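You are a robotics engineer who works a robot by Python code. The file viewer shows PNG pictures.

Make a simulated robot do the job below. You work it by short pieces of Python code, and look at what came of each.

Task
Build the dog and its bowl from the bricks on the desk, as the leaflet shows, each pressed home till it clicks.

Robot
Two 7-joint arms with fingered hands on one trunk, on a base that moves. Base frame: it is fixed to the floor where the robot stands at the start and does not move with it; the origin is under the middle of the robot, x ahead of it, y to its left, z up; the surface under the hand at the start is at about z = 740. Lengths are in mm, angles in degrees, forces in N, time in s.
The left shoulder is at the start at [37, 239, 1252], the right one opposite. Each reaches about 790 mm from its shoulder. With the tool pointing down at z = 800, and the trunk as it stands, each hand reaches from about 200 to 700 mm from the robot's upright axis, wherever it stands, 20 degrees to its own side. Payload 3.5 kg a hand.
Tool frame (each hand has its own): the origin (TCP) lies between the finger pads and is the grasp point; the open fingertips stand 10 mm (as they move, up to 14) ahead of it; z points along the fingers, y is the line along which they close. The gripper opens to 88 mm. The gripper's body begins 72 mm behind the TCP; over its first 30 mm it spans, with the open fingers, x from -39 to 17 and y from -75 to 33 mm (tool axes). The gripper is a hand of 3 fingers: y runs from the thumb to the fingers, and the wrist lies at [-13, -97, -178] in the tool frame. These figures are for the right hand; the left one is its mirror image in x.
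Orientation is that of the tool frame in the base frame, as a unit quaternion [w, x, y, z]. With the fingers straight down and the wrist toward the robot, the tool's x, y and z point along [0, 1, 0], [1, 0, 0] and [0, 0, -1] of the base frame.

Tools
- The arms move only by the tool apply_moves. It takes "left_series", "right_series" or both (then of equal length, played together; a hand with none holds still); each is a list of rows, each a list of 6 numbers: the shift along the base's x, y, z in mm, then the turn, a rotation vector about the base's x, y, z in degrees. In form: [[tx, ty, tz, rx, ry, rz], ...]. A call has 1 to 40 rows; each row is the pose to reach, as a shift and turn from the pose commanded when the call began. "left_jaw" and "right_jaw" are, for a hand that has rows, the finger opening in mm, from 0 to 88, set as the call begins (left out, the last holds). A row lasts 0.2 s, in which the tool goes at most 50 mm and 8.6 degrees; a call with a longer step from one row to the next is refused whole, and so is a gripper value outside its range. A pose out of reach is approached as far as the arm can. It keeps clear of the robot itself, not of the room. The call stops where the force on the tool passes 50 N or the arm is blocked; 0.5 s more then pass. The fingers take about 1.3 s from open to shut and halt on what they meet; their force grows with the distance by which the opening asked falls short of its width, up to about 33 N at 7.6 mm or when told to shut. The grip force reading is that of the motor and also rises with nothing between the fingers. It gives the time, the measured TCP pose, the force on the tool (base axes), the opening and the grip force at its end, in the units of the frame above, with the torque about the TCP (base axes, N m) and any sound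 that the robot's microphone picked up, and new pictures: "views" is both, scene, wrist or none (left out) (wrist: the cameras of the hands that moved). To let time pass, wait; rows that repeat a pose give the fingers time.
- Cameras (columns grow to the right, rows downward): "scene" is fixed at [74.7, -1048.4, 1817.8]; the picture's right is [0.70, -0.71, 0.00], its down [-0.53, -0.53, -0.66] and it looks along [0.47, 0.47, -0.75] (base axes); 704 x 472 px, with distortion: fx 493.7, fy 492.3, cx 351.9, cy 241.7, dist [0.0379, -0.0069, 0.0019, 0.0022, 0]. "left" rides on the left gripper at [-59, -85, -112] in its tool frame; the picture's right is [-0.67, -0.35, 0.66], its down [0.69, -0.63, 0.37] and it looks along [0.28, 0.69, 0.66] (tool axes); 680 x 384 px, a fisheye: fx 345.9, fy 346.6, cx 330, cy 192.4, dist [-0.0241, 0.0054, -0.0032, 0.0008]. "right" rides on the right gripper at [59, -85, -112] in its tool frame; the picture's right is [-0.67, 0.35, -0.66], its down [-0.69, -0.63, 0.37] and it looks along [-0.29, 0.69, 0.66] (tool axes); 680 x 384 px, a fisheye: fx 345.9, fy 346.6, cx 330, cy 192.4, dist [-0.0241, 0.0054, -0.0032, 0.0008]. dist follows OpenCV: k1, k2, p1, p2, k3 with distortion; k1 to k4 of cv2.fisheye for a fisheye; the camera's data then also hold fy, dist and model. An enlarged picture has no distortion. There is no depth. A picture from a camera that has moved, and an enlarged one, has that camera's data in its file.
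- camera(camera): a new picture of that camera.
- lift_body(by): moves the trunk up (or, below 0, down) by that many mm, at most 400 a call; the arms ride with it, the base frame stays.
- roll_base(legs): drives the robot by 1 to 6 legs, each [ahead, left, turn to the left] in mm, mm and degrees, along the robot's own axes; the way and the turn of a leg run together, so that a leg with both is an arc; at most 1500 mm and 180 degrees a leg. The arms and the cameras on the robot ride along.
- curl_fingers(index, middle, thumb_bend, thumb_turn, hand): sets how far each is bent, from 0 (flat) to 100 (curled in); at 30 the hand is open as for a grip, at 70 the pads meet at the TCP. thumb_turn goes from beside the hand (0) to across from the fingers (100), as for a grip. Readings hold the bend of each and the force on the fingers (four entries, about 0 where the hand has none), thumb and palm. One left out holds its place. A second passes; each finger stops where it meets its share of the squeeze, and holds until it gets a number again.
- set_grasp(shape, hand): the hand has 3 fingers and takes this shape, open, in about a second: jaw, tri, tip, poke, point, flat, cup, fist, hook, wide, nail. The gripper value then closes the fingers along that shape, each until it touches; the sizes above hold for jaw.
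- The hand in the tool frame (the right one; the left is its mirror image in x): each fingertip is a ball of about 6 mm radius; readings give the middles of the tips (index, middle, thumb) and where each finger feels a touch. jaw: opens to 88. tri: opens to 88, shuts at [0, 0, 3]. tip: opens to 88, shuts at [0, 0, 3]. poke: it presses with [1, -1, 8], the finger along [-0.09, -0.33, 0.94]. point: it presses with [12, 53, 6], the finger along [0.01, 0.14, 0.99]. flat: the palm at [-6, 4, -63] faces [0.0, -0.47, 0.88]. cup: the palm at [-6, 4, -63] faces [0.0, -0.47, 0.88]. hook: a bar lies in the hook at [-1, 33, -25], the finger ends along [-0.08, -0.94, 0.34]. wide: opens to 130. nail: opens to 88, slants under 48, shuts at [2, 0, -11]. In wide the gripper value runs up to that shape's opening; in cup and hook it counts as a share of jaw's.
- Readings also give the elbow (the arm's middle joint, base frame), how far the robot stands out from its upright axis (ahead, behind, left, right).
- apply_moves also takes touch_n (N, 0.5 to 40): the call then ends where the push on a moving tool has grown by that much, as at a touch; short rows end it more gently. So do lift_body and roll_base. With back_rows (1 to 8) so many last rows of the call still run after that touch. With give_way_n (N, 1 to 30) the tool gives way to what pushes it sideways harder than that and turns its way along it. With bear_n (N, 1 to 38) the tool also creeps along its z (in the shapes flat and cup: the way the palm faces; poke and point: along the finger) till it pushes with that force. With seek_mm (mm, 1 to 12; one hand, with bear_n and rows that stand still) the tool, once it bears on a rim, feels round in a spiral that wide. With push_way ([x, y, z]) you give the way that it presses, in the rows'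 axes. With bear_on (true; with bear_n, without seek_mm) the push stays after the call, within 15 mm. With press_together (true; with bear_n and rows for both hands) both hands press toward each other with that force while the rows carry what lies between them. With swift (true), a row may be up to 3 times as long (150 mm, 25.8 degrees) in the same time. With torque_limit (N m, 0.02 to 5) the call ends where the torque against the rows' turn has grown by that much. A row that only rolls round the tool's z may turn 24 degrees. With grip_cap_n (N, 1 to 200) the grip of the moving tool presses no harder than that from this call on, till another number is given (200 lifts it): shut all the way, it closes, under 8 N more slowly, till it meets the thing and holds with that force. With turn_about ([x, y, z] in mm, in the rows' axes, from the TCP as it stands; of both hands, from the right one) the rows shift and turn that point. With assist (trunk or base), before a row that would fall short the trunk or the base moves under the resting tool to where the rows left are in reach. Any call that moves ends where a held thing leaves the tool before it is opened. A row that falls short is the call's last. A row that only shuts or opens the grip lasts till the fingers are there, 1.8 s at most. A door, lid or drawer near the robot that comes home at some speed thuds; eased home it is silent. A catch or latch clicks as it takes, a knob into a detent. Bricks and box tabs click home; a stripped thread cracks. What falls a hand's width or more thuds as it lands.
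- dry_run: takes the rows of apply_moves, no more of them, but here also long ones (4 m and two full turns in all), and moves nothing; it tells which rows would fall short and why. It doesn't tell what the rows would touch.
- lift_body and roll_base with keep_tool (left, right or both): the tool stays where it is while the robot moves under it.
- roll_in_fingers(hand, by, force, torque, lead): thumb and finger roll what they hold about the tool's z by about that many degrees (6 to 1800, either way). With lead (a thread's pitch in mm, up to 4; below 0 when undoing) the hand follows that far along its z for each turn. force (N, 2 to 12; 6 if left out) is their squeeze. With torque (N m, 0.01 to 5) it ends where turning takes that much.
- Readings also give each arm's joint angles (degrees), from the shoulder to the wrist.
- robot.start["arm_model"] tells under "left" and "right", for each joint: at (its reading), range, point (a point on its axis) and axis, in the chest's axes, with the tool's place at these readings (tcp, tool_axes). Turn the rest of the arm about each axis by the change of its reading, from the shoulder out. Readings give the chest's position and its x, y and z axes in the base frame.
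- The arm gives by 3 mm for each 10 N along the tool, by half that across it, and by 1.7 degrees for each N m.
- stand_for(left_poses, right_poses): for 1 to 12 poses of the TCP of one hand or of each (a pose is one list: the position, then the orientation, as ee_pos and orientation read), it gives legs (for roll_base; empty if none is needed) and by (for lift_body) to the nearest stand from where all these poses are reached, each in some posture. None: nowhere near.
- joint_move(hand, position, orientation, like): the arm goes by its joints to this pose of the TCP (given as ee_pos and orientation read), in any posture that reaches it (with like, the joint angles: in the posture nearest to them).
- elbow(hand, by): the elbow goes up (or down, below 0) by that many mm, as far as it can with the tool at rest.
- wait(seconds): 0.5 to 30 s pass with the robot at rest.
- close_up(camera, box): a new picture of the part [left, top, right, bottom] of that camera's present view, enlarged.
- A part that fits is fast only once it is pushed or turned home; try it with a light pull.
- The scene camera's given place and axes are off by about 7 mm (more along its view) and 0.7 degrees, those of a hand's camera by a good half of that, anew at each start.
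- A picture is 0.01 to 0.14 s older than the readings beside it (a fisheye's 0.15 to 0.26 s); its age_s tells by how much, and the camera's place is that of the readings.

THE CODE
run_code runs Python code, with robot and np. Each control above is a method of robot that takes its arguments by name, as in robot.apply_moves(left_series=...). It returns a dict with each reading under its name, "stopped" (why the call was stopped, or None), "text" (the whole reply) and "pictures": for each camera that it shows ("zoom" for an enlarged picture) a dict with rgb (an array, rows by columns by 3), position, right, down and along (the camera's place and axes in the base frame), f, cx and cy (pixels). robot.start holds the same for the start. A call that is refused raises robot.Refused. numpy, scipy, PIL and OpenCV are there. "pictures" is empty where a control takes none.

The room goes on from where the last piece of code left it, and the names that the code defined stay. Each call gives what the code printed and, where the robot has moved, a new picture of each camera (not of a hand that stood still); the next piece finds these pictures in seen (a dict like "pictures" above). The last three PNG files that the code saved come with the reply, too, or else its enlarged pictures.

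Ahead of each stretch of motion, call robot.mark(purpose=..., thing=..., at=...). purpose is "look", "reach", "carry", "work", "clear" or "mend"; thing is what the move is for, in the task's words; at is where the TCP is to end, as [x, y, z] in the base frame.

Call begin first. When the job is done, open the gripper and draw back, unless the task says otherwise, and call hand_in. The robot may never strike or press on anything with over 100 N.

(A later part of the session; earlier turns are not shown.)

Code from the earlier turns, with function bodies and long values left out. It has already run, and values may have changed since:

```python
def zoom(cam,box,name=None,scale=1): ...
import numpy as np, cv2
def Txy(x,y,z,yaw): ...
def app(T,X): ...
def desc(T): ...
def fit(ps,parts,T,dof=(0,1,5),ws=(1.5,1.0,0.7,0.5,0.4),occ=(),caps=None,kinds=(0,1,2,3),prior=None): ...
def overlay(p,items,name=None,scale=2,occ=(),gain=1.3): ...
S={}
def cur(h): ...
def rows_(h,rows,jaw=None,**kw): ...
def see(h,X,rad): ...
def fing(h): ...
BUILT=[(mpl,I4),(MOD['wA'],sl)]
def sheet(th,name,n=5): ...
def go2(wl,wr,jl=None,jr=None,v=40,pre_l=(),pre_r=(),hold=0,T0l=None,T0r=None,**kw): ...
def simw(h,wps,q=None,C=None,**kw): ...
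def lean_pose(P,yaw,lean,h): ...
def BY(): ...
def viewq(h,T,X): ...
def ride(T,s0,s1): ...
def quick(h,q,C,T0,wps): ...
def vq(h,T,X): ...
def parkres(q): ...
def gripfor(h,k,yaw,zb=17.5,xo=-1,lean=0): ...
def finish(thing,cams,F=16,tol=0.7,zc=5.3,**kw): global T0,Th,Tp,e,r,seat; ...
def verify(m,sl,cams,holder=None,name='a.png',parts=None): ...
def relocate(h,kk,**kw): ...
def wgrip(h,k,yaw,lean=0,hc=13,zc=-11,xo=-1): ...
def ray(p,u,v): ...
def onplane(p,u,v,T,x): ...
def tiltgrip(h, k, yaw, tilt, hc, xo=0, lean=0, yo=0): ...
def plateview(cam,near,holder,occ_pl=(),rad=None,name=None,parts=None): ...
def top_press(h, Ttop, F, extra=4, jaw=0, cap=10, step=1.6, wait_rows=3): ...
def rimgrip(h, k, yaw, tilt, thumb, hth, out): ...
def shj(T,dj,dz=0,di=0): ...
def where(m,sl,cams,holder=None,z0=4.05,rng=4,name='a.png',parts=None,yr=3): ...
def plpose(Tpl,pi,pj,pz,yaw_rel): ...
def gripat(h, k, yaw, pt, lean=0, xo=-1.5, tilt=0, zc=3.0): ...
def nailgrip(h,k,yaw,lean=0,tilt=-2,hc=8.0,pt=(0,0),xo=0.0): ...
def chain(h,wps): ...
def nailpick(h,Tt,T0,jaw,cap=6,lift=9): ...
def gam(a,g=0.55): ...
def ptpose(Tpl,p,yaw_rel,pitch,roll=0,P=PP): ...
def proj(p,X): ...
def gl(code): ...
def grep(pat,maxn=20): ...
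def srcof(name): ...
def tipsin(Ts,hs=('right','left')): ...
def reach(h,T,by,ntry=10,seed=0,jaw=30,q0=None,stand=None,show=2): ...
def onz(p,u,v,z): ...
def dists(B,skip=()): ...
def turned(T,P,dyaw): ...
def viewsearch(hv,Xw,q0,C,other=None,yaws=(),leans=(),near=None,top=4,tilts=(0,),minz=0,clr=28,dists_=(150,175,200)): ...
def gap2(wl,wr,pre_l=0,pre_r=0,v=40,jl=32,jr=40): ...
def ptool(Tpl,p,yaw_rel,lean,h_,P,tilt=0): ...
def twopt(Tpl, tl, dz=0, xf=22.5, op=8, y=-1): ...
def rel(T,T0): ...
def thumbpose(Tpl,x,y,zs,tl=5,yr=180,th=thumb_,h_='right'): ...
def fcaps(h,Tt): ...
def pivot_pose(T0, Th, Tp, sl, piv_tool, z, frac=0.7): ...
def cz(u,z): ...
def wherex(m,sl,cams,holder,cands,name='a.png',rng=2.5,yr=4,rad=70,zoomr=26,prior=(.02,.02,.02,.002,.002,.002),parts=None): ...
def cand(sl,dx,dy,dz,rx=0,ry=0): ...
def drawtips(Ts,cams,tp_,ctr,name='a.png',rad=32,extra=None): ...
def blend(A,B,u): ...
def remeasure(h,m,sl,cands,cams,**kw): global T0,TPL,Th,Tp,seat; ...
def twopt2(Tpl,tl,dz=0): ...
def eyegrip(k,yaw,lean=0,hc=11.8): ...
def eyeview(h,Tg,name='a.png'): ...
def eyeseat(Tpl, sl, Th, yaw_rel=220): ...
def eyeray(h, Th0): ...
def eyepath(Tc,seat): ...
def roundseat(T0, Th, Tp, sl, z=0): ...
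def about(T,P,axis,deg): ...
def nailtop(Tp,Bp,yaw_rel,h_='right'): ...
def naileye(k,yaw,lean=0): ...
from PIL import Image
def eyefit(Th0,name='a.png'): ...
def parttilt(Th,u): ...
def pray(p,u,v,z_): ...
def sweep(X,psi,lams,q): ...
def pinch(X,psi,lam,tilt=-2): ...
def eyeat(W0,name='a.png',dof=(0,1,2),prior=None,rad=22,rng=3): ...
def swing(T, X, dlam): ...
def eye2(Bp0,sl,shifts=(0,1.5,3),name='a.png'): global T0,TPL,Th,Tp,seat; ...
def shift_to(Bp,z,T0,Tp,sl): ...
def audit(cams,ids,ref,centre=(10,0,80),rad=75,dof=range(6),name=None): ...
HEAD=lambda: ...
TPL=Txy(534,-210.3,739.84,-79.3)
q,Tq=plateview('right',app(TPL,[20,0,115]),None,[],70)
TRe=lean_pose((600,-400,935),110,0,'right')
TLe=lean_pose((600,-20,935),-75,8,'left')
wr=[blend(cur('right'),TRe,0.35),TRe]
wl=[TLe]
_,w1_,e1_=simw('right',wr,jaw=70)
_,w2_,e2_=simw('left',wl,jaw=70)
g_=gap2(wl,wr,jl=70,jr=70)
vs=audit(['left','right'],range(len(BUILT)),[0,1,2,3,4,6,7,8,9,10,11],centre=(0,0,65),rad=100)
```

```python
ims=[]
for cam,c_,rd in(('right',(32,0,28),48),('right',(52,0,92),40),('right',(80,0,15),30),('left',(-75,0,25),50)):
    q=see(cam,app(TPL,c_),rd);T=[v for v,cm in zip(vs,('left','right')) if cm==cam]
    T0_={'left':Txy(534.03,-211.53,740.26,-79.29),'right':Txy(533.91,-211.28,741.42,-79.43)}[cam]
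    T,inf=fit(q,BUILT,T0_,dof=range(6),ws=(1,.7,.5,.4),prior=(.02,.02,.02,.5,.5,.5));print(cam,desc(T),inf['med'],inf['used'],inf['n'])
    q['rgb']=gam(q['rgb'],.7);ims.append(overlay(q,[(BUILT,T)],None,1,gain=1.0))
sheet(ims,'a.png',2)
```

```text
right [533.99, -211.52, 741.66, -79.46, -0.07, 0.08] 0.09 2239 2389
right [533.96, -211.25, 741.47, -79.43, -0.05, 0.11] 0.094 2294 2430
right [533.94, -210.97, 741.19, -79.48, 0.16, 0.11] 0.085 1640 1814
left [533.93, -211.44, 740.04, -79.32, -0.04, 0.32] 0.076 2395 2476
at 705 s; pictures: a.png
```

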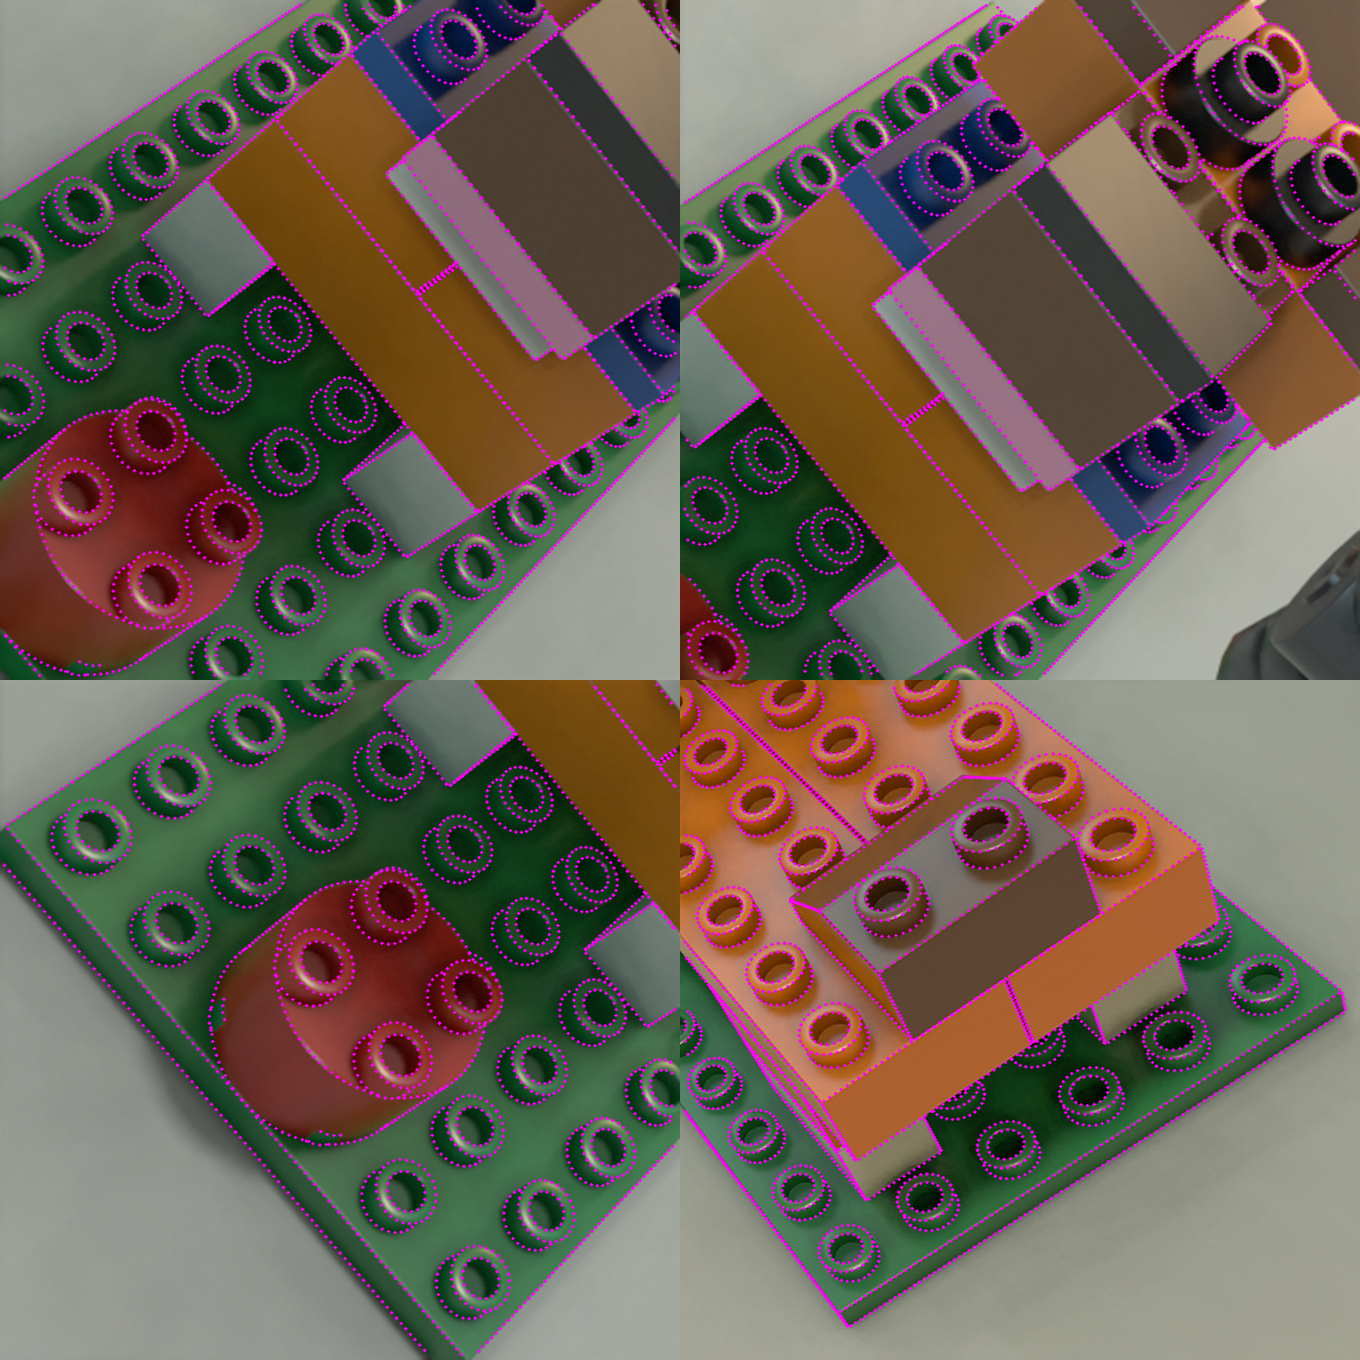

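Request:
hand_in()

```text
Handed in.
```

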